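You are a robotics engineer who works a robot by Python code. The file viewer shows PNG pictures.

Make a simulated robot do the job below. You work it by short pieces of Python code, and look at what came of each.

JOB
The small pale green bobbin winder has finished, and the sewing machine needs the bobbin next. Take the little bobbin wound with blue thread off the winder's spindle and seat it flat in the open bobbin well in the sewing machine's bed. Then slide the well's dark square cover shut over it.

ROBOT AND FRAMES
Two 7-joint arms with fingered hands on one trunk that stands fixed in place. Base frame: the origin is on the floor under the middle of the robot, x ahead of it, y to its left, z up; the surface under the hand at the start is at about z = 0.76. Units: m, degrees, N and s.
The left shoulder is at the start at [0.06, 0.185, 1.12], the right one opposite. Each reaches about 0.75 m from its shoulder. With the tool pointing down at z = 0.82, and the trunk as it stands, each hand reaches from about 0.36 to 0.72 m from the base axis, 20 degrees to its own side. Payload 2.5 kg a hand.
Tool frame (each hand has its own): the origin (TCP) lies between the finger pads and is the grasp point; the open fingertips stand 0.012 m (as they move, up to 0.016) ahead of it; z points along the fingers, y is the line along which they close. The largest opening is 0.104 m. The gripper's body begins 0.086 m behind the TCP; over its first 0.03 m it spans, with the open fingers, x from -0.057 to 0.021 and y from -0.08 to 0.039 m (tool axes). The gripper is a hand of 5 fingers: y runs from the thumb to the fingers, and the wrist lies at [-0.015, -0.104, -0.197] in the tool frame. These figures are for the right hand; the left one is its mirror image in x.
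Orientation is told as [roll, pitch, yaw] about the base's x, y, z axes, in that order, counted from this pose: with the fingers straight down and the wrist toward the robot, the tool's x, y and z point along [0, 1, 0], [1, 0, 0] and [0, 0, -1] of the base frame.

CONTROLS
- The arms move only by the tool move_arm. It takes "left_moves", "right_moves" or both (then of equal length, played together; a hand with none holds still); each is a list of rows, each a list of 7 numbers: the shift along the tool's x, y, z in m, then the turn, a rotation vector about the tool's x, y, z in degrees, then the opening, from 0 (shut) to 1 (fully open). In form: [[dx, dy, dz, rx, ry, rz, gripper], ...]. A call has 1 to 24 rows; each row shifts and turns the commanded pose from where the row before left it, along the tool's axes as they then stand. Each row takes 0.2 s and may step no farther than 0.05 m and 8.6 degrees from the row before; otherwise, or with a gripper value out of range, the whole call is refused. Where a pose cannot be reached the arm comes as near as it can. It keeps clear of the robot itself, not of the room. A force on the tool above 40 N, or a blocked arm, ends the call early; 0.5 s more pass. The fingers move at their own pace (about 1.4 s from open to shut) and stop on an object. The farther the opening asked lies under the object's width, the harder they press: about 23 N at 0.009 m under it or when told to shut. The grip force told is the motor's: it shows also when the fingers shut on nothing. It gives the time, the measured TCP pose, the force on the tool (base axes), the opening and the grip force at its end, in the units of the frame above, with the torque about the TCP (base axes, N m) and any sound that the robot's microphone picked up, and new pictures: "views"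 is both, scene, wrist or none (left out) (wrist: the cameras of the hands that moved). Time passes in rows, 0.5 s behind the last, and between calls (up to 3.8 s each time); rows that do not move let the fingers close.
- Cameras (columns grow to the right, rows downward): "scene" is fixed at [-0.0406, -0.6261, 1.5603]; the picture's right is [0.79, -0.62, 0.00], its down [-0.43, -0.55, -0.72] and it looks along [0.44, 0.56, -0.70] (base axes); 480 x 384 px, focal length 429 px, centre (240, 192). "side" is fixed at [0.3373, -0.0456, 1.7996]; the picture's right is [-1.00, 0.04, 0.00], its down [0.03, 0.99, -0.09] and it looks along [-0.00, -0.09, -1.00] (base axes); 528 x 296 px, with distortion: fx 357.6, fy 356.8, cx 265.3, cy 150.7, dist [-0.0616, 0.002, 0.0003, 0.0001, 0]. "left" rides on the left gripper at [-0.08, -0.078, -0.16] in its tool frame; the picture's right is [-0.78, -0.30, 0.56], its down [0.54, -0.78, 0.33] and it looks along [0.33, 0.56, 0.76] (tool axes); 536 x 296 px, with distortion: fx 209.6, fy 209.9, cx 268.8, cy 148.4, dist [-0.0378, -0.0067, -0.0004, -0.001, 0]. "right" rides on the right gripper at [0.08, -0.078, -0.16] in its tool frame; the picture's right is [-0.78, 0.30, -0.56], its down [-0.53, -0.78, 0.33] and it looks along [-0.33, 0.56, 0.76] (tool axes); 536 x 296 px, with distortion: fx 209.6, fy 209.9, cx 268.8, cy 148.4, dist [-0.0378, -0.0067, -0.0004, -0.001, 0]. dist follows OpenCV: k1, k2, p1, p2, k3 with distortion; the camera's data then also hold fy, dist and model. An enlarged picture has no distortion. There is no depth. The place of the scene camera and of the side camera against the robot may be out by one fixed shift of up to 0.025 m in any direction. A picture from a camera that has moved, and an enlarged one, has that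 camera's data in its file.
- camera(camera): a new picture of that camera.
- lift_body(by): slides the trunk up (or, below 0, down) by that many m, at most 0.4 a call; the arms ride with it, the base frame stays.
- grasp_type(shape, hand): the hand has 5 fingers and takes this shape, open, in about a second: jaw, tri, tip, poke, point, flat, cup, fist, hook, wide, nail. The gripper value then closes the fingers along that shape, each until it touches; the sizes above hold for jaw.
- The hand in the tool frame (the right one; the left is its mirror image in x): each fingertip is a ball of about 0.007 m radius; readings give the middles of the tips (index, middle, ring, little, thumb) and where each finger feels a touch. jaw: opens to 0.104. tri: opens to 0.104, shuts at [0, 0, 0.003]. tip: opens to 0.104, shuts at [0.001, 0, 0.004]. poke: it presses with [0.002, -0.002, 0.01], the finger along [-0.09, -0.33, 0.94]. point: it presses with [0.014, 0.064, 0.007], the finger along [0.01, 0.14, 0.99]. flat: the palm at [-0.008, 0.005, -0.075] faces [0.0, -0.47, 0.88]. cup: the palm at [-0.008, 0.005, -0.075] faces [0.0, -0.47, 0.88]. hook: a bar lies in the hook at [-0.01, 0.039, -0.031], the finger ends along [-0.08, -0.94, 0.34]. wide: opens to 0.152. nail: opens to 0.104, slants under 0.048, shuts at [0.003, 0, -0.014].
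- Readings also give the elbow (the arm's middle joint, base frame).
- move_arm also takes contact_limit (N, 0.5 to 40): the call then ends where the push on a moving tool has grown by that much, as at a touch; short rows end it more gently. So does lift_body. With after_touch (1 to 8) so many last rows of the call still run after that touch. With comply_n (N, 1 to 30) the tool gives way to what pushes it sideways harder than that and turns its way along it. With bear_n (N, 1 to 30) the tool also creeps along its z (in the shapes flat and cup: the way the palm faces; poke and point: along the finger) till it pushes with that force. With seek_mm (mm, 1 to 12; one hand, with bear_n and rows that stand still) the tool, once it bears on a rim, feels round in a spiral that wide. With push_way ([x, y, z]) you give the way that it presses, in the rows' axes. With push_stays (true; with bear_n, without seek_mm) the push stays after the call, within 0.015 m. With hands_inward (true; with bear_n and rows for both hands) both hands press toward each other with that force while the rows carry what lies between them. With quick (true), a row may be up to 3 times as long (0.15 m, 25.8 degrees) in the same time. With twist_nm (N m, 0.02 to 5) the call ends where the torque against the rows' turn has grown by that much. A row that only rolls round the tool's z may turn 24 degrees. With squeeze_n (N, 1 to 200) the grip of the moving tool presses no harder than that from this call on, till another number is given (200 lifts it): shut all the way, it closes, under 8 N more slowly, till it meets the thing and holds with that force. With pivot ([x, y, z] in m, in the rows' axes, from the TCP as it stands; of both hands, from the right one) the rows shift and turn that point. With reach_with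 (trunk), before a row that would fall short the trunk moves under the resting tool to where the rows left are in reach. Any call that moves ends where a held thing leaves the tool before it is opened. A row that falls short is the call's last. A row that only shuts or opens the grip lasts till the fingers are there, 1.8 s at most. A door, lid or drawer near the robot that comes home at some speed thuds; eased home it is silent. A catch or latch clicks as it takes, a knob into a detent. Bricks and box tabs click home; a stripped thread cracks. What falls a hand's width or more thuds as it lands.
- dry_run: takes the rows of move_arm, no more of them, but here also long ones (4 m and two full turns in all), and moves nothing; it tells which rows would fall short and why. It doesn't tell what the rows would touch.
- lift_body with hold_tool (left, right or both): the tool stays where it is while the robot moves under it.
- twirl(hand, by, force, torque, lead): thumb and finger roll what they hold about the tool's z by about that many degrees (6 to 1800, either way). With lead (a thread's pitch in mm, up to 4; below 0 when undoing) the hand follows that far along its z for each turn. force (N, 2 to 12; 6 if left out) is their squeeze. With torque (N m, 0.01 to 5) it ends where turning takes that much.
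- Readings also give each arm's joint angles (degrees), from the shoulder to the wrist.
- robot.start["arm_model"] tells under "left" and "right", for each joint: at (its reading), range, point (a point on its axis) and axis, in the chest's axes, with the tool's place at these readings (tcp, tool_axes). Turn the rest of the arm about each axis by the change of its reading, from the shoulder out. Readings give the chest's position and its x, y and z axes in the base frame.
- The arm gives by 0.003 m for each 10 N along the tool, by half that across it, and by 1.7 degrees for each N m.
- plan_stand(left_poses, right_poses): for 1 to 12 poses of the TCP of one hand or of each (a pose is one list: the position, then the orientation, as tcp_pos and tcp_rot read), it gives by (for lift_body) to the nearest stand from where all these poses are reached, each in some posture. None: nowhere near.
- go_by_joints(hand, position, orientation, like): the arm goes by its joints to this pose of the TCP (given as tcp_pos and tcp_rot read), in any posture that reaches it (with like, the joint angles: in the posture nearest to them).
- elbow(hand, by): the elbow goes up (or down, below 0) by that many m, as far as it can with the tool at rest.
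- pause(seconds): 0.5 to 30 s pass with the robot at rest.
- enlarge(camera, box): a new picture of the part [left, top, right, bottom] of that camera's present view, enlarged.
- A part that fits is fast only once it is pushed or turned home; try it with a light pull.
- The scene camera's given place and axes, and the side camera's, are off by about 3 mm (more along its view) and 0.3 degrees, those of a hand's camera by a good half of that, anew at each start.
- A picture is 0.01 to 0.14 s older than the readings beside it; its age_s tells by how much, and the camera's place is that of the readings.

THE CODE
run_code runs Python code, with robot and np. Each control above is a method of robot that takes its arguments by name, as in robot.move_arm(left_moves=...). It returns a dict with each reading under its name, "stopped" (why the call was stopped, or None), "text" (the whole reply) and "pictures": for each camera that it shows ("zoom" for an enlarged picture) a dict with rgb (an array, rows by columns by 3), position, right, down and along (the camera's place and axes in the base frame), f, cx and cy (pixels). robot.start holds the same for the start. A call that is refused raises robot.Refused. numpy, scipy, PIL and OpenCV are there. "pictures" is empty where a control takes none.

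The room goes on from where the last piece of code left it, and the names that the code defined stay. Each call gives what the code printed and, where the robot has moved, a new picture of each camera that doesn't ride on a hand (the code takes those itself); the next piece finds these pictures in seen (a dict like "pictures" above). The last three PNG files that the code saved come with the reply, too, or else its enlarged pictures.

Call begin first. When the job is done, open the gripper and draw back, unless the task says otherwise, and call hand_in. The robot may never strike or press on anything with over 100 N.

Request:
begin()

```text
The code runs in /workdir/runs/start0.
t: 0.0
left_tcp_pos: [0.5011, 0.1194, 1.0163]
left_tcp_rot: [0.0, 0.1, 0.0]
left_force: [-1.3, 0.5, -0.3]
left_wrist_torque: [0.04, -0.02, 0.01]
left_finger_gap: 0.1036
left_grip_force: 0.0
left_shape: jaw
left_fingertips: [[-0.0064, 0.0579, 0.0024], [0.0106, 0.0589, 0.004], [0.0283, 0.0603, 0.0004], [0.0426, 0.057, -0.0187], [0.0003, -0.0591, 0.0016]]
left_joint angles: [70.6, 29.4, -42.4, 105.7, 45.4, -108.9, 47.5]
left_elbow: [0.2937, 0.3062, 1.0544]
right_tcp_pos: [0.4858, -0.2573, 1.1173]
right_tcp_rot: [-0.1, 0.1, 0.0]
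right_force: [0.1, 0.3, 0.0]
right_wrist_torque: [-0.01, -0.02, 0.02]
right_finger_gap: 0.1037
right_grip_force: 0.0
right_shape: jaw
right_fingertips: [[0.0061, 0.0582, 0.0034], [-0.0111, 0.0587, 0.0032], [-0.0284, 0.0589, 0.0003], [-0.0436, 0.0571, -0.0191], [-0.0001, -0.0588, 0.0015]]
right_joint angles: [91.2, 52.3, -46.6, 95.9, -110.3, 104.8, -147.3]
right_elbow: [0.2352, -0.3912, 1.1374]
trunk travel left (down, up): [-0.675, 0.175]
chest position: [0.0047, -0.0011, 1.1203]
chest axes: [[1.0, 0.0, -0.0041], [0.0, 1.0, 0.0007], [0.0041, -0.0007, 1.0]]
at 0 s; pictures: scene, side
```

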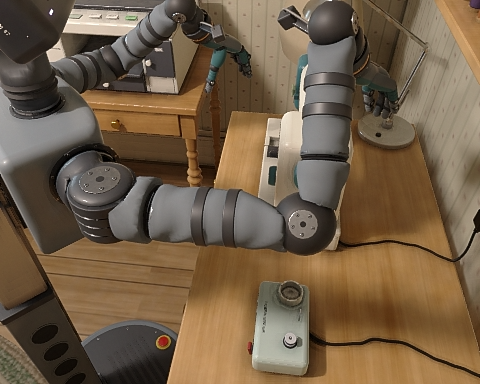

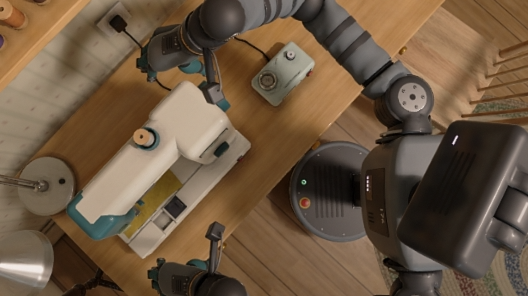

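```python
import numpy as np, cv2
from PIL import Image
print(robot.start.keys())
print(robot.start['arm_model'])
def save(p,name,s=1):
    im=Image.fromarray(np.asarray(p['rgb']).astype(np.uint8))
    if s!=1: im=im.resize((int(im.width*s),int(im.height*s)),Image.LANCZOS)
    im.save(name)
def meta(p): return {k:v for k,v in p.items() if k!='rgb'}
z1=robot.enlarge(camera='side',box=[240,30,330,120])['pictures']['zoom']; save(z1,'a.png'); print(meta(z1), z1['rgb'].shape)
z2=robot.enlarge(camera='side',box=[110,140,250,270])['pictures']['zoom']; save(z2,'b.png'); print(meta(z2), z2['rgb'].shape)
z3=robot.enlarge(camera='scene',box=[230,270,340,384])['pictures']['zoom']; save(z3,'c.png'); print(meta(z3), z3['rgb'].shape)
```

```text
dict_keys(['stopped', 'text', 't', 'left_tcp_pos', 'left_tcp_rot', 'left_force', 'left_wrist_torque', 'left_finger_gap', 'left_grip_force', 'left_shape', 'left_fingertips', 'left_joint angles', 'left_elbow', 'right_tcp_pos', 'right_tcp_rot', 'right_force', 'right_wrist_torque', 'right_finger_gap', 'right_grip_force', 'right_shape', 'right_fingertips', 'right_joint angles', 'right_elbow', 'trunk travel left (down, up)', 'chest position', 'chest axes', 'pictures', 'arm_model'])
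{'left': {'at': [70.64, 29.38, -42.37, 105.68, 45.4, -108.86, 47.52], 'range': [[-66.0, 170.0], [-23.0, 147.0], [-147.0, 147.0], [2.0, 144.0], [-164.0, 164.0], [-115.0, 115.0], [-172.0, 172.0]], 'point': [[0.0554, 0.1256, 0.0001], [0.0554, 0.1858, 0.0001], [0.1221, 0.2256, -0.0231], [0.2888, 0.3065, -0.0653], [0.333, 0.2559, -0.015], [0.387, 0.1349, 0.097], [0.4204, 0.1349, 0.0533]], 'axis': [[0.0, -1.0, 0.0007], [0.3276, 0.0007, 0.9448], [-0.8233, -0.4904, 0.2858], [0.1217, -0.6443, -0.755], [-0.3113, 0.6975, -0.6454], [-0.5857, -0.6756, -0.4477], [-0.6076, 0.0004, 0.7942]], 'slides': [False, False, False, False, False, False, False], 'tcp': [0.4929, 0.1198, -0.0995], 'tool_axes': [[-0.0001, 1.0, -0.0006], [1.0, 0.0001, 0.0073], [0.0073, -0.0006, -1.0]]}, 'right': {'at': [91.22, 52.28, -46.57, 95.86, -110.29, 104.78, -147.3], 'range': [[-66.0, 170.0], [-23.0, 147.0], [-147.0, 147.0], [2.0, 144.0], [-164.0, 164.0], [-115.0, 115.0], [-172.0, 172.0]], 'point': [[0.0554, -0.124, 0.0003], [0.0554, -0.1842, 0.0003], [0.1049, -0.2482, 0.0016], [0.2316, -0.3888, 0.0187], [0.2851, -0.361, 0.0773], [0.3703, -0.2702, 0.198], [0.4037, -0.2703, 0.1543]], 'axis': [[0.0, -1.0, 0.0007], [0.0254, -0.0007, -0.9997], [0.6116, -0.791, 0.0161], [-0.5621, -0.4201, 0.7125], [0.4914, 0.5233, 0.6962], [-0.4291, 0.8411, -0.3293], [0.6075, -0.0011, -0.7944]], 'slides': [False, False, False, False, False, False, False], 'tcp': [0.4761, -0.2555, 0.0015], 'tool_axes': [[0.0001, 1.0, -0.0013], [1.0, -0.0001, 0.0071], [0.0071, -0.0013, -1.0]]}}
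{'position': array([ 0.3373, -0.0456,  1.7996]), 'right': array([-0.9994,  0.035 ,  0.    ]), 'down': array([ 0.0348,  0.995 , -0.0935]), 'along': array([-0.0033, -0.0935, -0.9956]), 'f': 1159.5, 'cx': 199.4, 'cy': 395.8, 'age_s': 0.11} (296, 528, 3)
{'position': array([ 0.3373, -0.0456,  1.7996]), 'right': array([-0.9994,  0.035 ,  0.    ]), 'down': array([ 0.0348,  0.995 , -0.0935]), 'along': array([-0.0033, -0.0935, -0.9956]), 'f': 798.0, 'cx': 457.6, 'cy': 24.2, 'age_s': 0.11} (296, 528, 3)
{'position': array([-0.0406, -0.6261,  1.5603]), 'right': array([ 0.7869, -0.6171,  0.    ]), 'down': array([-0.4307, -0.5492, -0.7162]), 'along': array([ 0.442 ,  0.5635, -0.6979]), 'f': 1444.9, 'cx': 88.4, 'cy': -262.7, 'age_s': 0.06} (384, 480, 3)
at 0 s; pictures: a.png, b.png, c.png
```

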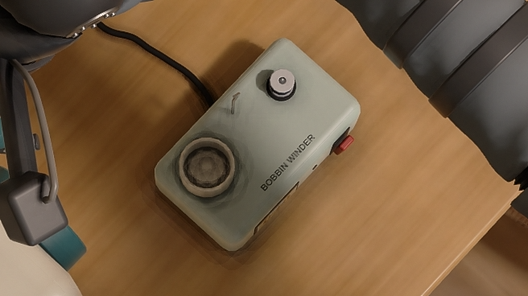

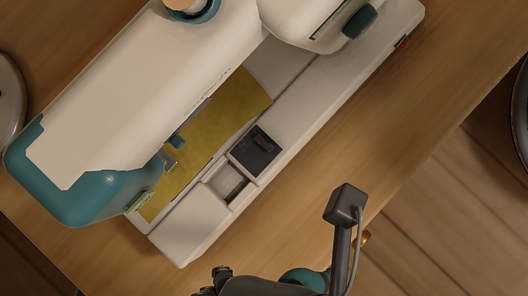

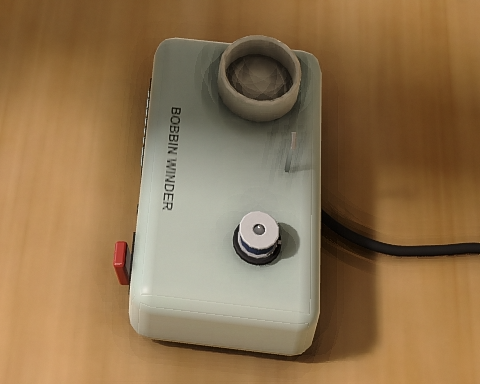

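```python
z1=robot.enlarge(camera='side',box=[150,190,205,240])['pictures']['zoom']; save(z1,'a.png',2); print(meta(z1), z1['rgb'].shape)
z2=robot.enlarge(camera='scene',box=[245,110,305,190])['pictures']['zoom']; save(z2,'b.png',2); print(meta(z2), z2['rgb'].shape)
z3=robot.enlarge(camera='scene',box=[270,320,310,360])['pictures']['zoom']; save(z3,'c.png',2); print(meta(z3), z3['rgb'].shape)
```

```text
{'position': array([ 0.3373, -0.0456,  1.7996]), 'right': array([-0.9994,  0.035 ,  0.    ]), 'down': array([ 0.0348,  0.995 , -0.0935]), 'along': array([-0.0033, -0.0935, -0.9956]), 'f': 2080.9, 'cx': 778.9, 'cy': -229.9, 'age_s': 0.11} (296, 528, 3)
{'position': array([-0.0406, -0.6261,  1.5603]), 'right': array([ 0.7869, -0.6171,  0.    ]), 'down': array([-0.4307, -0.5492, -0.7162]), 'along': array([ 0.442 ,  0.5635, -0.6979]), 'f': 2059.0, 'cx': 72.0, 'cy': 393.6, 'age_s': 0.06} (384, 480, 3)
{'position': array([-0.0406, -0.6261,  1.5603]), 'right': array([ 0.7869, -0.6171,  0.    ]), 'down': array([-0.4307, -0.5492, -0.7162]), 'along': array([ 0.442 ,  0.5635, -0.6979]), 'f': 4118.0, 'cx': -240.0, 'cy': -1228.8, 'age_s': 0.06} (384, 480, 3)
at 0 s; pictures: a.png, b.png, c.png
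```

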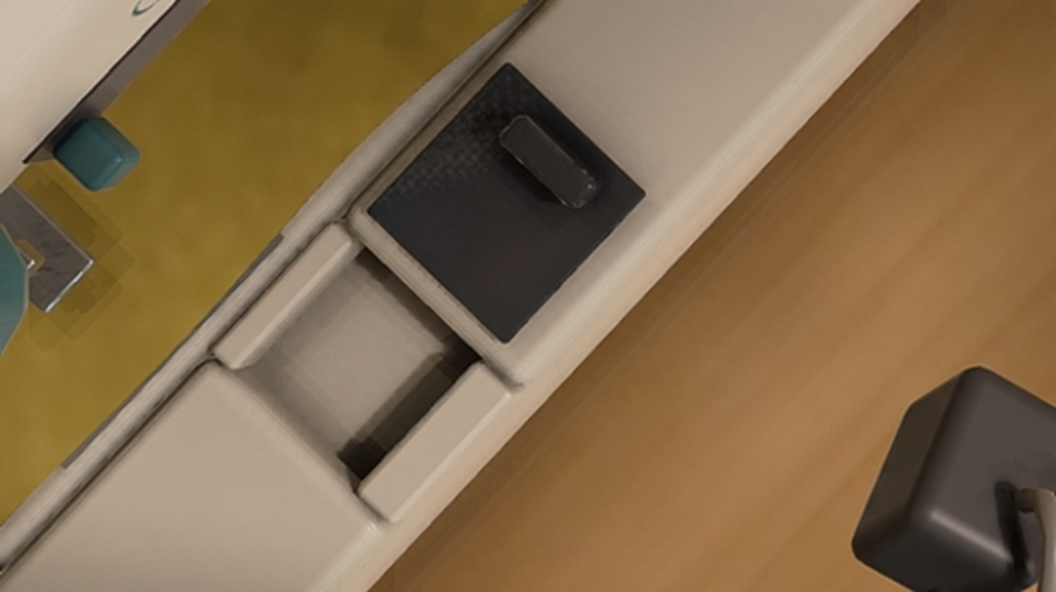

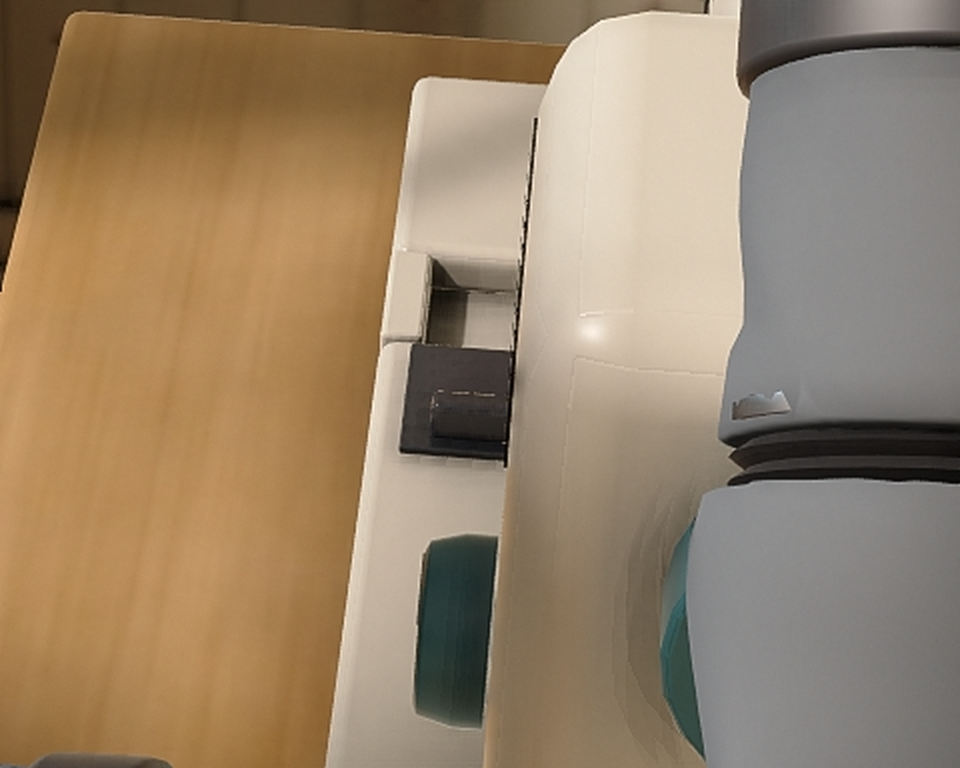

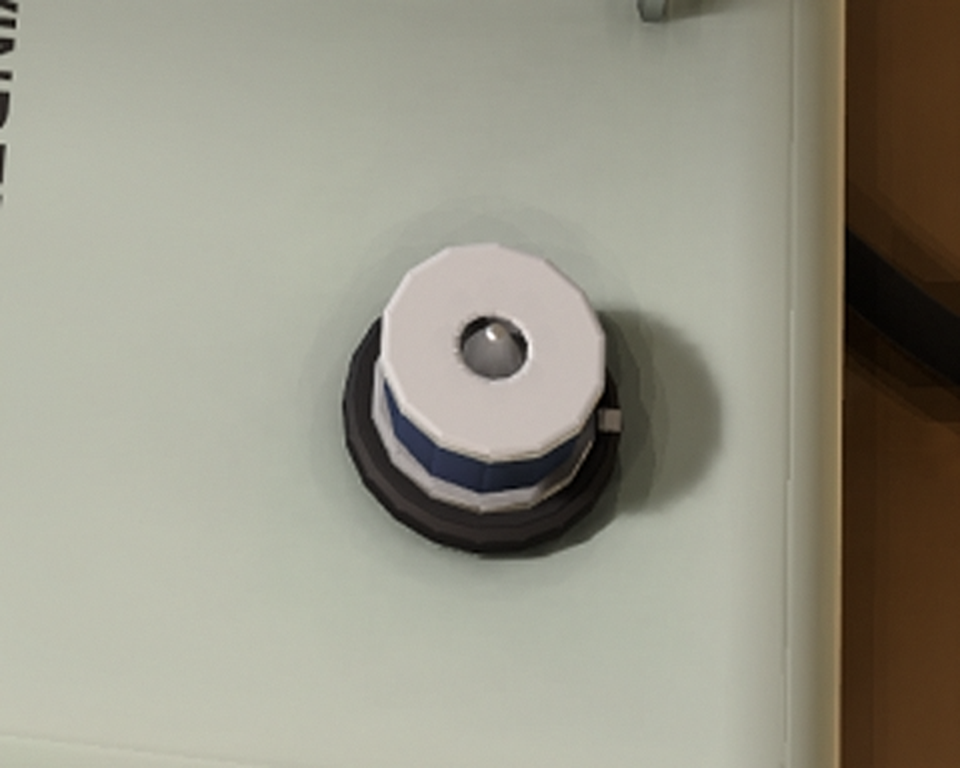

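```python
l=robot.camera(camera='left')['pictures']['left']; save(l,'a.png',2); print(meta(l))
r=robot.camera(camera='right')['pictures']['right']; save(r,'b.png',2); print(meta(r))
s=robot.camera(camera='side')['pictures']['side']; save(s,'c.png',2.5); print(meta(s))
```

```text
{'position': array([0.4249, 0.0387, 1.1759]), 'right': array([-0.2958, -0.7761, -0.5569]), 'down': array([-0.7781,  0.534 , -0.3307]), 'along': array([ 0.5541,  0.3355, -0.7618]), 'f': 209.6, 'cx': 268.8, 'cy': 148.4, 'fy': 209.9, 'dist': array([-0.0378, -0.0067, -0.0004, -0.001 ,  0.    ]), 'model': 'radial', 'age_s': 0.04}
{'position': array([ 0.4086, -0.1772,  1.2757]), 'right': array([ 0.2965, -0.7761,  0.5564]), 'down': array([-0.7775, -0.5346, -0.3314]), 'along': array([ 0.5548, -0.3343, -0.7619]), 'f': 209.6, 'cx': 268.8, 'cy': 148.4, 'fy': 209.9, 'dist': array([-0.0378, -0.0067, -0.0004, -0.001 ,  0.    ]), 'model': 'radial', 'age_s': 0.026}
{'position': array([ 0.3373, -0.0456,  1.7996]), 'right': array([-0.9994,  0.035 ,  0.    ]), 'down': array([ 0.0348,  0.995 , -0.0935]), 'along': array([-0.0033, -0.0935, -0.9956]), 'f': 357.6, 'cx': 265.3, 'cy': 150.7, 'fy': 356.8, 'dist': array([-0.0616,  0.002 ,  0.0003,  0.0001,  0.    ]), 'model': 'radial', 'age_s': 0.11}
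at 0 s; pictures: a.png, b.png, c.png
```

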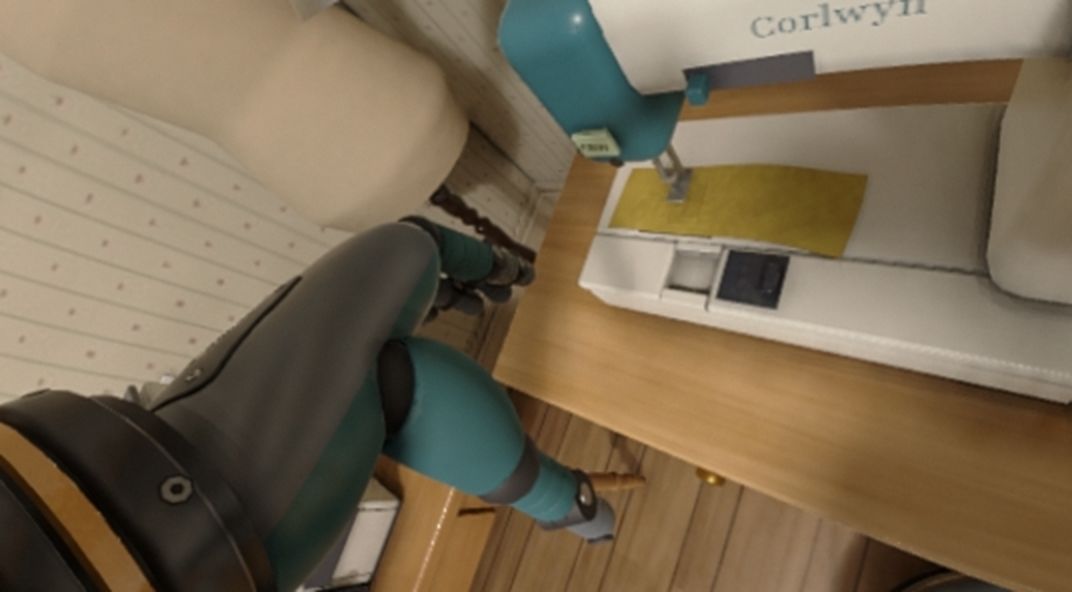

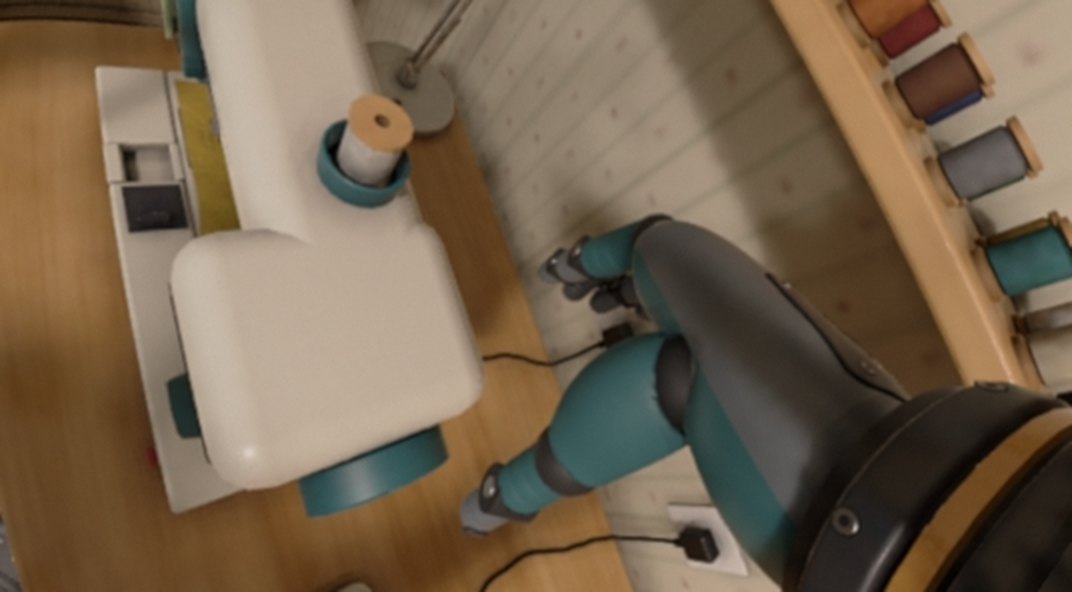

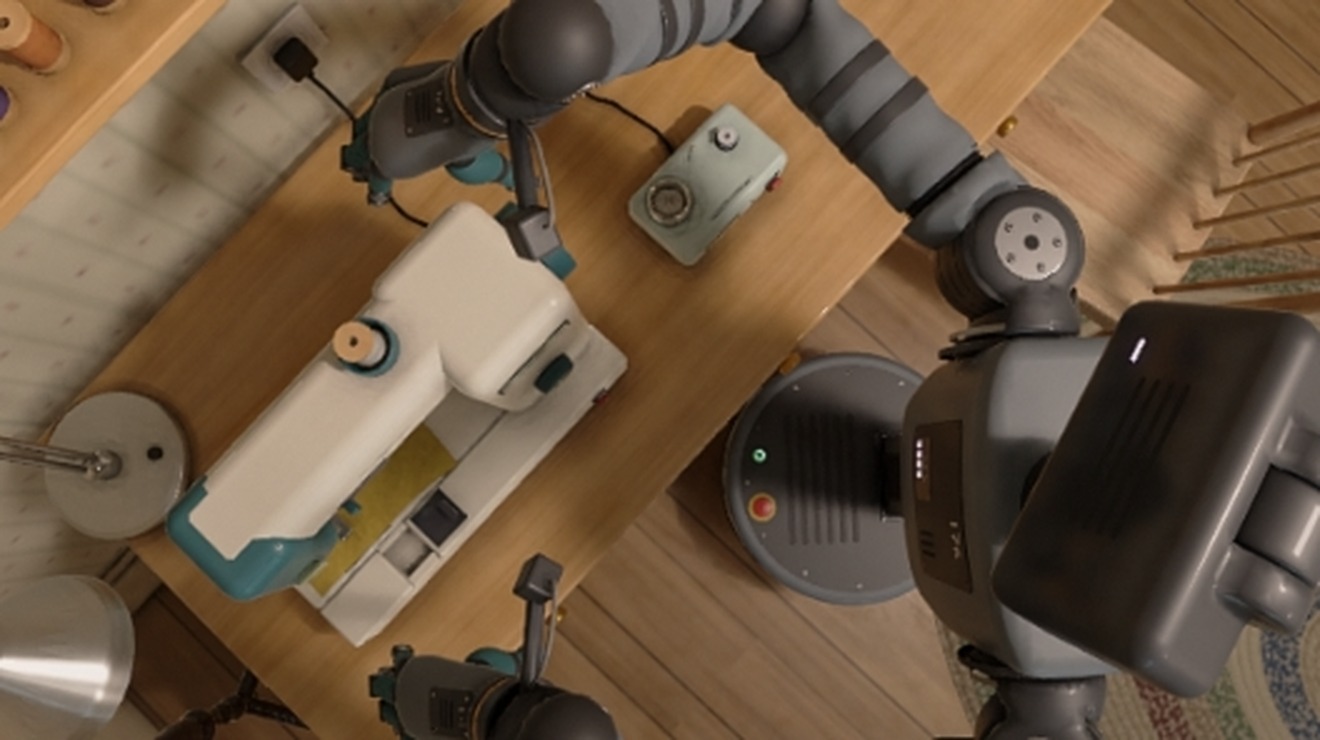

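```python
zs_well=z1; zc_well=z2; zc_bob=z3
def ray(p,u,v):
    u=float(u);v=float(v)
    if 'dist' in p and p.get('dist') is not None:
        K=np.array([[p['f'],0,p['cx']],[0,p.get('fy',p['f']),p['cy']],[0,0,1]])
        x,y=cv2.undistortPointsIter(np.array([[[u,v]]],float),K,np.array(p['dist'],float),None,None,(3,100,1e-10)).ravel()
    else:
        x=(u-p['cx'])/p['f'];y=(v-p['cy'])/p['f']
    d=np.array(p['along'])+x*np.array(p['right'])+y*np.array(p['down'])
    return np.array(p['position'],float),d/np.linalg.norm(d)
def tri(*rs):
    A=np.zeros((3,3));b=np.zeros(3)
    for o,d in rs:
        M=np.eye(3)-np.outer(d,d);A+=M;b+=M@o
    x=np.linalg.solve(A,b)
    return x,[round(float(np.linalg.norm(np.cross(x-o,d))),4) for o,d in rs]
def onz(r,z):
    o,d=r; return o+d*(z-o[2])/d[2]
def proj(p,X):
    q=np.array(X)-p['position']; z=q@p['along']; x=q@p['right']/z; y=q@p['down']/z
    if p.get('dist') is not None:
        k1,k2,p1,p2,k3=p['dist']; r2=x*x+y*y; f=1+k1*r2+k2*r2*r2+k3*r2**3
        x,y=x*f+2*p1*x*y+p2*(r2+2*x*x), y*f+p1*(r2+2*y*y)+2*p2*x*y
    return np.array([p['cx']+p['f']*x,p['cy']+p.get('fy',p['f'])*y])
np.set_printoptions(precision=4,suppress=True)
zl=robot.enlarge(camera='left',box=[320,110,410,165])['pictures']['zoom']; save(zl,'a.png',2); print(meta(zl))
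zr=robot.enlarge(camera='right',box=[35,65,125,120])['pictures']['zoom']; save(zr,'b.png',2); print(meta(zr))
zs_bob=robot.enlarge(camera='side',box=[265,35,315,75])['pictures']['zoom']; save(zs_bob,'c.png',2); print(meta(zs_bob))
```

```text
{'position': array([0.4249, 0.0387, 1.1759]), 'right': array([-0.2958, -0.7761, -0.5569]), 'down': array([-0.7781,  0.534 , -0.3307]), 'along': array([ 0.5541,  0.3355, -0.7618]), 'f': 1095.0, 'cx': -243.8, 'cy': 204.6, 'age_s': 0.04}
{'position': array([ 0.4086, -0.1772,  1.2757]), 'right': array([ 0.2965, -0.7761,  0.5564]), 'down': array([-0.7775, -0.5346, -0.3314]), 'along': array([ 0.5548, -0.3343, -0.7619]), 'f': 1004.5, 'cx': 1225.4, 'cy': 431.6, 'age_s': 0.026}
{'position': array([ 0.3373, -0.0456,  1.7996]), 'right': array([-0.9994,  0.035 ,  0.    ]), 'down': array([ 0.0348,  0.995 , -0.0935]), 'along': array([-0.0033, -0.0935, -0.9956]), 'f': 2596.7, 'cx': 83.2, 'cy': 849.0, 'age_s': 0.11}
at 0 s; pictures: a.png, b.png, c.png
```

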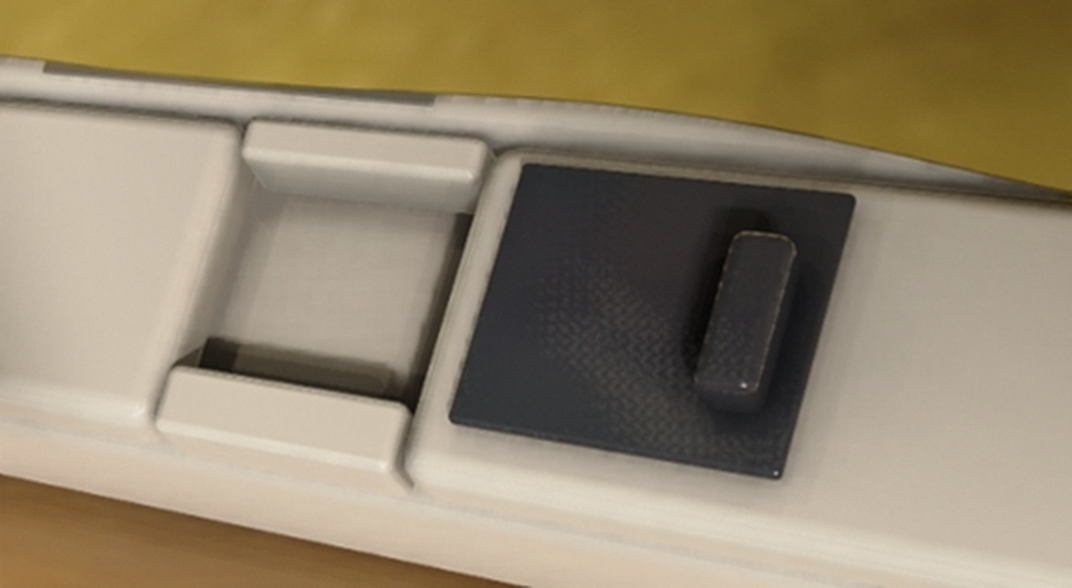

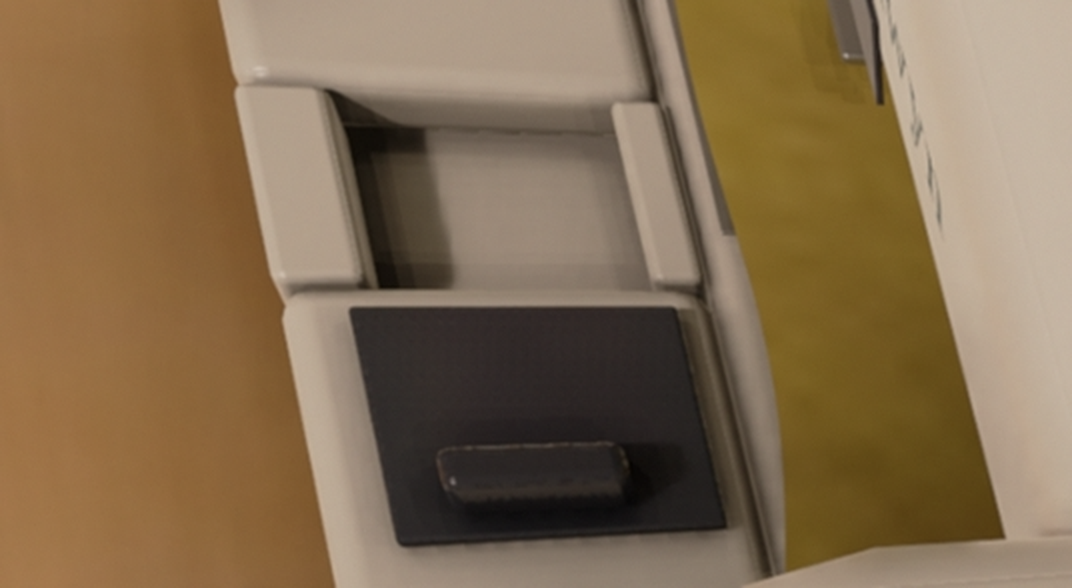

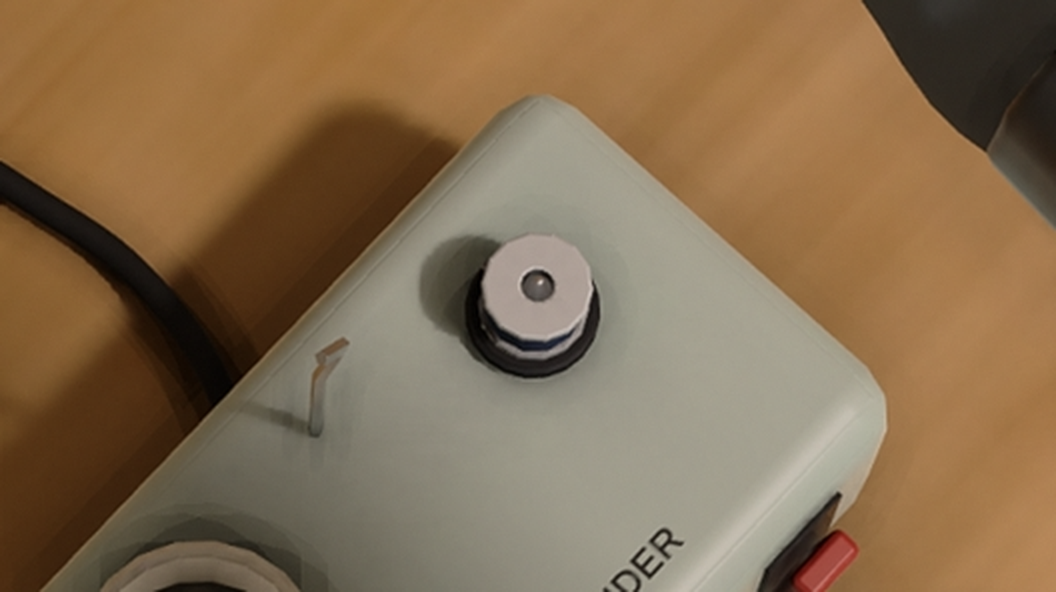

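```python
def R2(p,u,v,s=2): return ray(p,(u+0.5)/s-0.5,(v+0.5)/s-0.5)
L={'A':(523,164),'B':(856,196),'C':(781,477),'D':(449,419)}
Rr={'A':(676,308),'B':(726,526),'C':(398,544),'D':(350,308)}
S={'A':(368,211),'B':(508,62),'C':(646,193),'D':(505,343)}
Sc={'C':(400,451),'D':(412,345)}
cov={}
for k in L:
    x,e=tri(R2(zl,*L[k]),R2(zr,*Rr[k])); cov[k]=x; print(k,x,e,'side on z',onz(R2(zs_well,*S[k]),x[2])-x)
    if k in Sc: print('   scene+side',tri(R2(zs_well,*S[k]),R2(zc_well,*Sc[k])), tri(R2(zs_well,*S[k]),R2(zc_well,*Sc[k]))[0]-x)
for a,b in ['AB','BC','CD','DA']:
    d=cov[b]-cov[a]; print(a,b,np.linalg.norm(d),np.degrees(np.arctan2(d[1],d[0])))
print('bobbin top', tri(R2(zs_bob,537,286),R2(zc_bob,494,348)))
```

```text
A [0.599  0.0105 0.8387] [0.0006, 0.0006] side on z [ 0.0122 -0.0021  0.    ]
B [ 0.5666 -0.0218  0.8393] [0.0007, 0.0007] side on z [ 0.0121 -0.0025  0.    ]
C [0.5362 0.0087 0.8387] [0.0007, 0.0007] side on z [ 0.0115 -0.0022  0.    ]
   scene+side (array([0.5443, 0.0064, 0.8505]), [0.001, 0.001]) [ 0.0081 -0.0023  0.0118]
D [0.5684 0.0408 0.8388] [0.0006, 0.0006] side on z [ 0.0119 -0.0016  0.    ]
   scene+side (array([0.5763, 0.0386, 0.8512]), [0.001, 0.001]) [ 0.0079 -0.0021  0.0124]
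A B 0.04569445341674075 -135.09558233307064
B C 0.04306220124379007 134.9150914084726
C D 0.045420500446104205 44.97033795220979
D A 0.04311149047337139 -44.72635480015548
bobbin top (array([ 0.2537, -0.3983,  0.8503]), [0.0018, 0.0018])
at 0 s; pictures: none, as the robot has not moved
```

```python
SH=np.array([0.008,-0.0022,0.012])
e1=np.array([1,1,0])/np.sqrt(2); e2=np.array([1,-1,0])/np.sqrt(2); ez=np.array([0,0,1.])
def uv(X): return np.array([X@e1,X@e2,X[2]])
def XYZ(u,v,z): return u*e1+v*e2+z*ez
for k in cov: print(k,uv(cov[k]))
# well rim corners
for n,a,b in [('back-left rim',(245,152),(613,106)),('back-right rim',(475,175),(655,283)),('front-left',(177,366),(326,92)),('front-right',(408,405),(362,281)),('floor back-left',(266,192),(620,137)),('floor front-left',(207,338),(343,124)),
   ('tab BL',(735,234),(615,443)),('tab BR',(796,240),(628,478)),('tab FL',(697,385),(438,450)),('tab FR',(757,392),(445,486))]:
    x,e=tri(R2(zl,*a),R2(zr,*b)); print(n,uv(x),e)
zl2=robot.enlarge(camera='left',box=[240,0,536,165])['pictures']['zoom']; save(zl2,'a.png',2)
zr2=robot.enlarge(camera='right',box=[0,0,270,150])['pictures']['zoom']; save(zr2,'b.png',2)
zs2=robot.enlarge(camera='side',box=[60,140,260,262])['pictures']['zoom']; save(zs2,'c.png',2)
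```

```text
A [0.431  0.4162 0.8387]
B [0.3853 0.4161 0.8393]
C [0.3853 0.373  0.8387]
D [0.4308 0.3731 0.8388]
back-left rim [0.4757 0.4139 0.8371] [0.0003, 0.0003]
back-right rim [0.438  0.4142 0.8365] [0.0002, 0.0002]
front-left [0.4767 0.3752 0.8352] [0.0005, 0.0005]
front-right [0.4382 0.375  0.8357] [0.0004, 0.0004]
floor back-left [0.4767 0.4132 0.8239] [0.0016, 0.0016]
floor front-left [0.4691 0.378  0.8401] [0.0016, 0.0016]
tab BL [0.3967 0.4037 0.8505] [0.0006, 0.0006]
tab BR [0.3894 0.4042 0.8506] [0.0011, 0.0011]
tab FL [0.3966 0.381  0.8498] [0.0009, 0.0009]
tab FR [0.389  0.381  0.8512] [0.001, 0.001]
at 0 s; pictures: a.png, b.png, c.png
```

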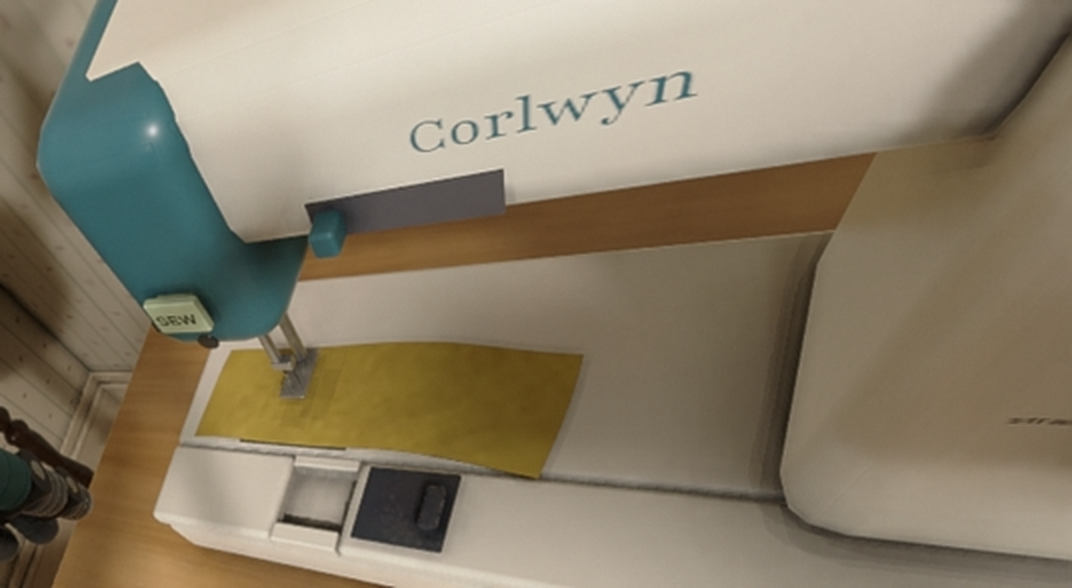

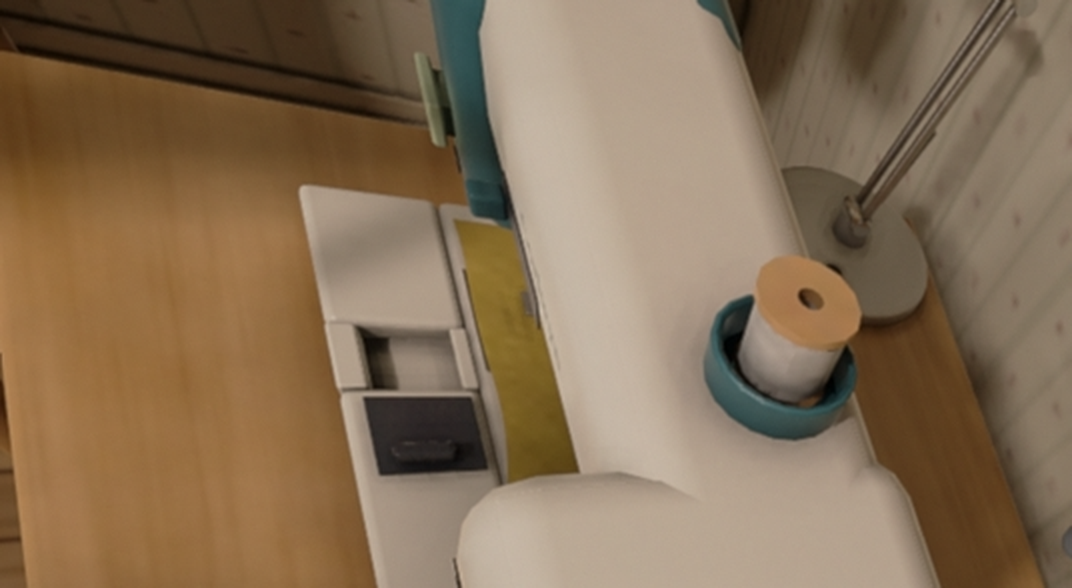

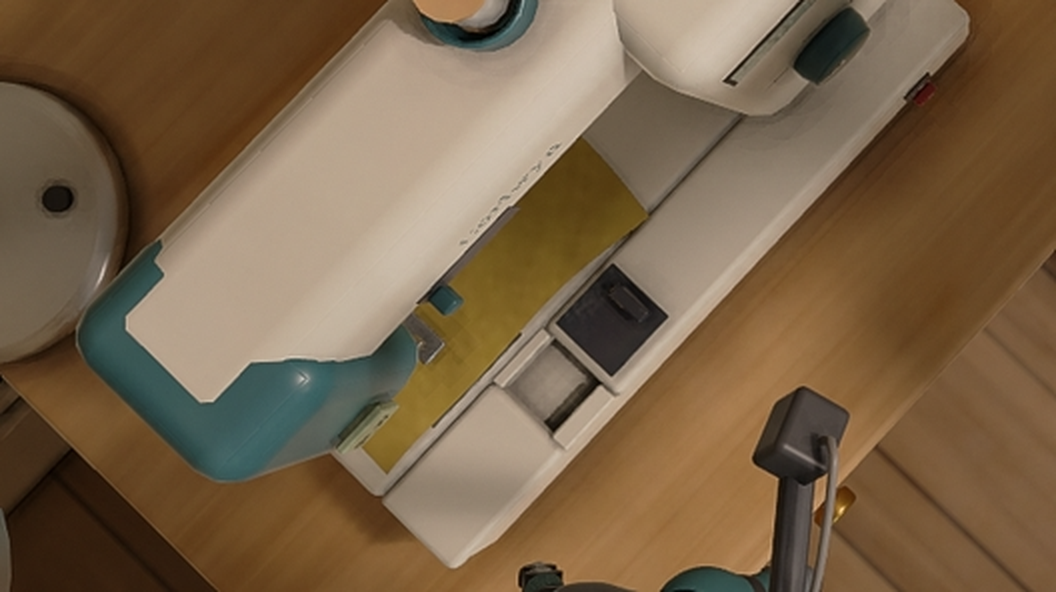

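```python
def shifted(p):
    q=dict(p); q['position']=np.array(p['position'])-SH; return q
zs2s=shifted(zs2)
for n,a,b in [('slider',(327,235),(447,299)),('SEW',(176,318),(368,428)),('plate top right',(503,170),(513,205)),('plate top left',(305,205),(412,308)),('head corner',(88,78),(207,402)),('head notch',(137,62),(248,364)),('n',(690,80),(557,150)),('foot',(281,397),(428,363)),('bed FL corner',(155,515),(455,568)),('cloth FR',(538,478),(649,215))]:
    x,e=tri(R2(zl2,*a),R2(zs2s,*b)); print(n,uv(x),e)
print('spool top',uv(tri(R2(zr2,811,298),ray(shifted(s),353/2.5,342/2.5))[0]))
# pillar
for n,a,b in [('knob',(185,405),(553,373))]:
    x,e=tri(ray(r,a[0]/2,a[1]/2),ray(shifted(s),b[0]/2.5,b[1]/2.5)); print(n,uv(x),e)
from scipy.spatial.transform import Rotation as Rot
R0=np.array([[0,1,0],[1,0,0],[0,0,-1.]]).T
def rpy2R(rpy): return Rot.from_euler('xyz',rpy,degrees=True).as_matrix()@R0
def R2rpy(R): return Rot.from_matrix(R@R0.T).as_euler('xyz',degrees=True)
W=XYZ(0.457,0.3945,0.835); print(W)
B=np.array([0.2457,-0.396,0.835])
for yaw in [-90,-45,0,20,45,70,90,135]:
    a=robot.plan_stand(right_poses=[list(W)+[0,0,yaw]]); b=robot.plan_stand(right_poses=[list(B)+[0,0,yaw]]);c=robot.plan_stand(left_poses=[list(W)+[0,0,yaw]])
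    print(yaw,'| W',a['text'],'| B',b['text'],'| left W',c['text'])
```

```text
slider [0.419  0.4361 0.9992] [0.0003, 0.0003]
SEW [0.4961 0.4268 0.97  ] [0.0005, 0.0005]
plate top right [0.3658 0.4422 1.0084] [0.0006, 0.0006]
plate top left [0.4291 0.4438 1.0067] [0.0015, 0.0015]
head corner [0.5012 0.4662 1.0625] [0.0001, 0.0001]
head notch [0.4783 0.4651 1.0619] [0.0003, 0.0003]
n [0.3294 0.4405 1.0271] [0.0008, 0.0008]
foot [0.4914 0.4517 0.8507] [0.0, 0.0]
bed FL corner [0.5666 0.3658 0.8306] [0.0003, 0.0003]
cloth FR [0.3537 0.4229 0.8284] [0.0006, 0.0006]
spool top [0.299  0.499  1.1098]
knob [0.2129 0.3954 0.9516] [0.0001, 0.0001]
[0.6021 0.0442 0.835 ]
-90 | W by: None | B by: 0.0 | left W by: None
-45 | W by: None | B by: 0.1 | left W by: -0.1
0 | W by: -0.1 | B by: 0.0 | left W by: -0.1
20 | W by: -0.1 | B by: 0.0 | left W by: -0.1
45 | W by: None | B by: 0.0 | left W by: None
70 | W by: None | B by: 0.0 | left W by: None
90 | W by: None | B by: 0.0 | left W by: None
135 | W by: None | B by: 0.0 | left W by: None
at 0 s; pictures: scene, side
```

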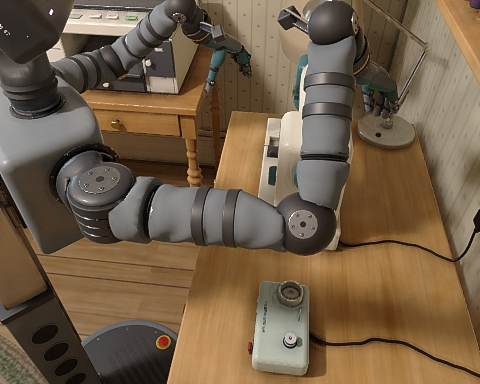

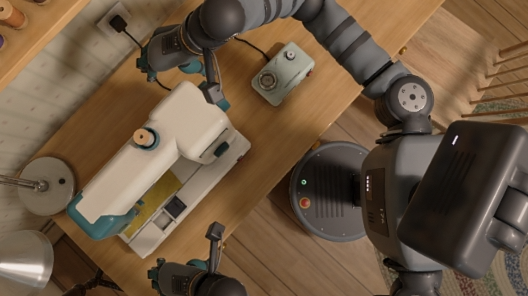

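```python
from scipy.optimize import least_squares
AM=robot.start['arm_model']
chest0=np.array(robot.start['chest position']); CA=np.array(robot.start['chest axes']).T
def fk(hand,q,chest=None):
    m=AM[hand]; chest=chest0 if chest is None else chest
    R=np.eye(3);t=np.zeros(3);pts=[]
    for i in range(7):
        p=np.array(m['point'][i]);a=np.array(m['axis'][i]);a=a/np.linalg.norm(a)
        pts.append(R@p+t)
        Ri=Rot.from_rotvec(a*np.radians(q[i]-m['at'][i])).as_matrix()
        t=R@(p-Ri@p)+t; R=R@Ri
    tcp=R@np.array(m['tcp'])+t; Rt=R@np.array(m['tool_axes']).T
    return CA@tcp+chest, CA@Rt, [CA@p+chest for p in pts]
print(fk('right',robot.start['right_joint angles']))
def ik(hand,P,R,q0,dz=0,reg=0.0):
    lo=np.array(AM[hand]['range'])[:,0]+2; hi=np.array(AM[hand]['range'])[:,1]-2
    ch=chest0+np.array([0,0,dz])
    def f(q):
        p,Rt,_=fk(hand,q,ch)
        return np.r_[(p-P)*1000,Rot.from_matrix(Rt@R.T).as_rotvec()*300,reg*(q-q0)]
    s_=least_squares(f,np.clip(q0,lo+.01,hi-.01),bounds=(lo,hi),max_nfev=60)
    return s_.x,np.linalg.norm(s_.fun[:6])
qr0=np.array(robot.start['right_joint angles']); ql0=np.array(robot.start['left_joint angles'])
import time;t0=time.time()
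for yaw in [-30,-15,0,15]:
  for roll in [0,-15]:
    for pitch in [0,-15]:
        R=Rot.from_euler('z',yaw,degrees=True).as_matrix()@rpy2R([roll,pitch,0])
        out=[]
        for dz in [0,-0.1,-0.2]:
            q,e=ik('right',W,R,qr0,dz); out.append((round(e,1),np.round(q).astype(int).tolist()))
        print(yaw,roll,pitch,out)
print(time.time()-t0)
```

```text
(array([ 0.4807, -0.2567,  1.1194]), array([[ 0.0002,  1.    ,  0.0023],
       [ 1.    , -0.0002, -0.0015],
       [-0.0015,  0.0023, -1.    ]]), [array([ 0.0601, -0.1251,  1.1203]), array([ 0.0601, -0.1853,  1.1202]), array([ 0.1096, -0.2493,  1.1213]), array([ 0.2363, -0.39  ,  1.1377]), array([ 0.2901, -0.3622,  1.1961]), array([ 0.3758, -0.2714,  1.3164]), array([ 0.409 , -0.2715,  1.2725])])
-30 0 0 [(np.float64(2.1), [79, -21, -90, 20, -134, 72, -100]), (np.float64(0.0), [92, -18, -90, 28, -125, 82, -102]), (np.float64(5.4), [104, -21, -90, 19, -116, 87, -111])]
-30 0 -15 [(np.float64(0.0), [74, -18, -93, 35, -153, 79, -85]), (np.float64(0.0), [89, -13, -93, 46, -141, 88, -88]), (np.float64(0.0), [105, -15, -100, 42, -122, 88, -93])]
-30 -15 0 [(np.float64(40.7), [79, -21, -90, 23, -138, 82, -105]), (np.float64(35.3), [91, -21, -90, 25, -129, 90, -110]), (np.float64(42.9), [103, -21, -90, 23, -121, 95, -116])]
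-30 -15 -15 [(np.float64(35.4), [74, -21, -90, 31, -156, 86, -95]), (np.float64(26.3), [87, -21, -90, 34, -146, 94, -100]), (np.float64(29.4), [100, -21, -90, 33, -136, 98, -107])]
-15 0 0 [(np.float64(0.0), [78, -9, -87, 40, -137, 70, -107]), (np.float64(0.0), [93, -7, -93, 45, -121, 76, -108]), (np.float64(0.0), [103, -11, -87, 36, -115, 83, -119])]
-15 0 -15 [(np.float64(0.0), [75, -5, -94, 56, -154, 73, -89]), (np.float64(0.0), [88, -2, -92, 64, -142, 81, -93]), (np.float64(0.0), [102, -3, -91, 61, -130, 84, -100])]
-15 -15 0 [(np.float64(18.1), [78, -21, -90, 23, -138, 74, -117]), (np.float64(12.3), [91, -21, -90, 24, -128, 82, -123]), (np.float64(20.3), [104, -21, -90, 22, -119, 88, -129])]
-15 -15 -15 [(np.float64(3.6), [73, -21, -90, 30, -159, 77, -104]), (np.float64(0.0), [87, -18, -90, 40, -146, 86, -108]), (np.float64(0.0), [102, -19, -94, 35, -130, 88, -115])]
0 0 0 [(np.float64(0.0), [78, -2, -88, 48, -132, 62, -119]), (np.float64(0.0), [90, 0, -88, 53, -122, 71, -122]), (np.float64(0.0), [102, -4, -85, 45, -112, 77, -130])]
0 0 -15 [(np.float64(0.0), [79, 4, -101, 66, -150, 61, -94]), (np.float64(0.0), [90, 7, -94, 73, -140, 69, -102]), (np.float64(0.0), [107, 5, -98, 70, -121, 69, -107])]
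0 -15 0 [(np.float64(0.0), [78, -18, -90, 27, -137, 67, -129]), (np.float64(0.0), [91, -14, -88, 35, -129, 78, -132]), (np.float64(0.0), [104, -21, -90, 21, -115, 81, -143])]
0 -15 -15 [(np.float64(0.0), [76, -8, -98, 52, -153, 72, -105]), (np.float64(0.0), [88, -5, -93, 61, -144, 80, -111]), (np.float64(0.0), [102, -6, -91, 58, -132, 83, -118])]
15 0 0 [(np.float64(0.0), [79, 2, -89, 51, -124, 54, -136]), (np.float64(0.0), [89, 4, -86, 56, -117, 64, -139]), (np.float64(0.0), [99, 0, -77, 48, -112, 74, -147])]
15 0 -15 [(np.float64(0.0), [74, 11, -92, 70, -151, 50, -113]), (np.float64(0.0), [87, 13, -91, 77, -137, 57, -117]), (np.float64(0.0), [103, 12, -93, 74, -119, 59, -123])]
15 -15 0 [(np.float64(0.0), [78, -7, -89, 44, -136, 63, -137]), (np.float64(0.0), [91, -5, -89, 50, -125, 71, -140]), (np.float64(0.0), [102, -8, -84, 42, -117, 78, -149])]
15 -15 -15 [(np.float64(0.0), [74, 2, -93, 65, -157, 63, -115]), (np.float64(0.0), [88, 5, -92, 72, -144, 70, -119]), (np.float64(0.0), [101, 4, -89, 70, -131, 74, -127])]
4.3671698570251465
at 0 s; pictures: none, as the robot has not moved
```

```python
ST={'last':robot.start}
GR={'left':1.0,'right':1.0}
def pose(hand,r_=None):
    r_=r_ or ST['last']; return np.array(r_[hand+'_tcp_pos'],float), rpy2R(r_[hand+'_tcp_rot'])
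def mkrows(P0,Ra,way,g,step=0.03,astep=6,nmin=1):
    rows=[];P=np.array(P0,float);R=Ra
    for (P1,R1) in way:
        P1=np.array(P1,float); R1=R if R1 is None else R1
        rv=Rot.from_matrix(R.T@R1).as_rotvec()
        n=max(nmin,int(np.ceil(np.linalg.norm(P1-P)/step-1e-9)),int(np.ceil(np.degrees(np.linalg.norm(rv))/astep-1e-9)))
        Pa,Rb=P.copy(),R.copy()
        for i in range(1,n+1):
            Pi=Pa+(P1-Pa)*i/n; Ri=Rb@Rot.from_rotvec(rv*i/n).as_matrix()
            rows.append([float(x) for x in np.r_[R.T@(Pi-P),np.degrees(Rot.from_matrix(R.T@Ri).as_rotvec()),g]])
            P,R=Pi,Ri
    return rows
def brief(r_,hand):
    keys=['tcp_pos','tcp_rot','force','wrist_torque','finger_gap','grip_force','joint angles','elbow']
    print('t',r_.get('t'),'stopped:',r_.get('stopped'),' '.join(f"{k}={r_.get(hand+'_'+k)}" for k in keys),'chest',r_.get('chest position'))
    for ln in r_['text'].split('\n'):
        if not (ln.startswith('left_') or ln.startswith('right_') or ln.startswith('t:') or ln.startswith('chest') or ln.startswith('trunk')) or 'touch' in ln: print('   >',ln)
def move(hand,way,g=None,step=0.03,astep=6,tail=0,**kw):
    if g is None: g=GR[hand]
    GR[hand]=g
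    P0,Ra=pose(hand)
    rows=mkrows(P0,Ra,way,g,step,astep)+[[0,0,0,0,0,0,g]]*tail
    for i in range(0,len(rows),24):
        r_=robot.move_arm(**{hand+'_moves':rows[i:i+24]},**kw); ST['last']=r_
        if r_['stopped']: break
    brief(r_,hand); return r_
def dry(hand,way,step=0.045,astep=8):
    P0,Ra=pose(hand); rows=mkrows(P0,Ra,way,GR[hand],step,astep)
    print(len(rows),robot.dry_run(**{hand+'_moves':rows})['text'])
for yaw in [0,-20,-45]:
    Rb=rpy2R([0,0,yaw])
    dry('right',[([0.27,-0.40,1.117],Rb),([0.246,-0.396,0.835],Rb)])
```

```text
13 right hand would fall short: row 9, 10, 11, 12, 13 (row 9: joint 7 at its end (1 is at the shoulder); short by 0.012 m and 0.0 degrees; another posture of the arm reaches the last pose; with reach_with the robot looks for a place from which the rows are in reach)
right fingertips at the last pose, as now bent (base frame): [[0.303, -0.388, 0.832], [0.304, -0.405, 0.831], [0.304, -0.422, 0.835], [0.302, -0.437, 0.854], [0.186, -0.394, 0.833]]
13 every row is in reach
right fingertips at the last pose, as now bent (base frame): [[0.301, -0.409, 0.832], [0.296, -0.425, 0.831], [0.291, -0.441, 0.835], [0.284, -0.454, 0.854], [0.189, -0.374, 0.833]]
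13 right hand would fall short: row 5, 6, 11 (row 5: joint 6 at its end (1 is at the shoulder); short by 0.016 m and 3.0 degrees; the last pose is in reach with the trunk moved by 0.05 m; with reach_with the robot looks for a place from which the rows are in reach)
right fingertips at the last pose, as now bent (base frame): [[0.29, -0.432, 0.832], [0.279, -0.444, 0.831], [0.267, -0.456, 0.835], [0.255, -0.466, 0.854], [0.203, -0.353, 0.833]]
at 0 s; pictures: scene, side
```

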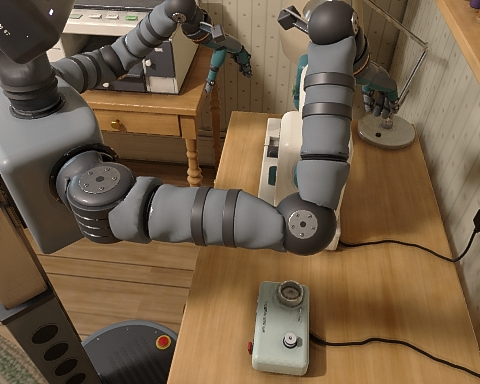

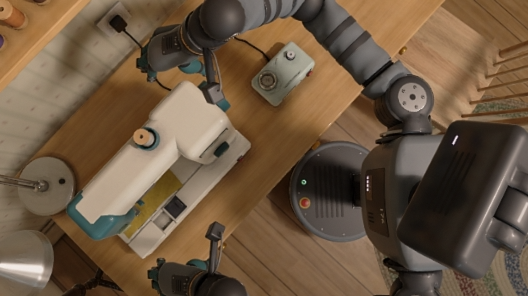

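```python
Rb=rpy2R([0,0,-20])
dry('right',[([0.33,-0.35,1.10],Rb),([0.26,-0.39,0.96],Rb)])
r_=move('right',[([0.33,-0.35,1.10],Rb),([0.26,-0.39,0.96],Rb)],step=0.025)
r_=robot.grasp_type(shape='tip',hand='right'); ST['last']=r_; print(r_['text'])
r=robot.camera(camera='right')['pictures']['right']; save(r,'a.png',2)
```

```text
9 every row is in reach
right fingertips at the last pose, as now bent (base frame): [[0.315, -0.403, 0.957], [0.31, -0.419, 0.956], [0.304, -0.435, 0.96], [0.297, -0.449, 0.979], [0.203, -0.369, 0.958]]
t 4.2 stopped: None tcp_pos=[0.2578, -0.3874, 0.9616] tcp_rot=[0.1, -0.3, -20.0] force=[-0.3, 0.4, 0.6] wrist_torque=[0.01, 0.03, 0.03] finger_gap=0.1038 grip_force=0.1 joint angles=[84.5, 131.2, -75.9, 142.9, -101.3, 62.0, -142.7] elbow=[-0.1014, -0.3993, 1.1421] chest [0.0021, -0.0011, 1.1207]
   > right joints allow a turn about the tool's z of: [0.0, -10.0]
t: 5.2
left_tcp_pos: [0.5009, 0.1191, 1.0164]
left_tcp_rot: [0.1, 0.1, 0.0]
left_force: [0.0, -1.2, 0.2]
left_wrist_torque: [0.02, 0.01, 0.0]
left_finger_gap: 0.1036
left_grip_force: 0.1
left_shape: jaw
left_fingertips: [[-0.0064, 0.0579, 0.0024], [0.0106, 0.0589, 0.004], [0.0283, 0.0603, 0.0004], [0.0426, 0.057, -0.0187], [0.0003, -0.0591, 0.0016]]
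left_joint angles: [70.5, 29.3, -42.5, 105.1, 45.2, -108.5, 47.3]
left_elbow: [0.2946, 0.3047, 1.0544]
right_tcp_pos: [0.2577, -0.3874, 0.9617]
right_tcp_rot: [0.3, -0.1, -20.1]
right_force: [-0.6, 0.0, -0.7]
right_wrist_torque: [0.04, 0.02, 0.0]
right_finger_gap: 0.0977
right_grip_force: 0.1
right_shape: tip
right_fingertips: [[-0.0002, 0.058, 0.0026], [-0.0091, -0.0038, -0.0464], [-0.0263, -0.0072, -0.0528], [-0.0356, -0.0081, -0.0565], [-0.0001, -0.0588, 0.0015]]
right_joint angles: [84.5, 131.2, -75.9, 142.9, -101.3, 62.0, -142.6]
right_elbow: [-0.1014, -0.3993, 1.1421]
trunk travel left (down, up): [-0.675, 0.175]
chest position: [0.0021, -0.0011, 1.1207]
chest axes: [[1.0, 0.0, -0.0022], [0.0, 1.0, 0.0011], [0.0022, -0.0011, 1.0]]
at 6 s; pictures: scene, side, a.png
```

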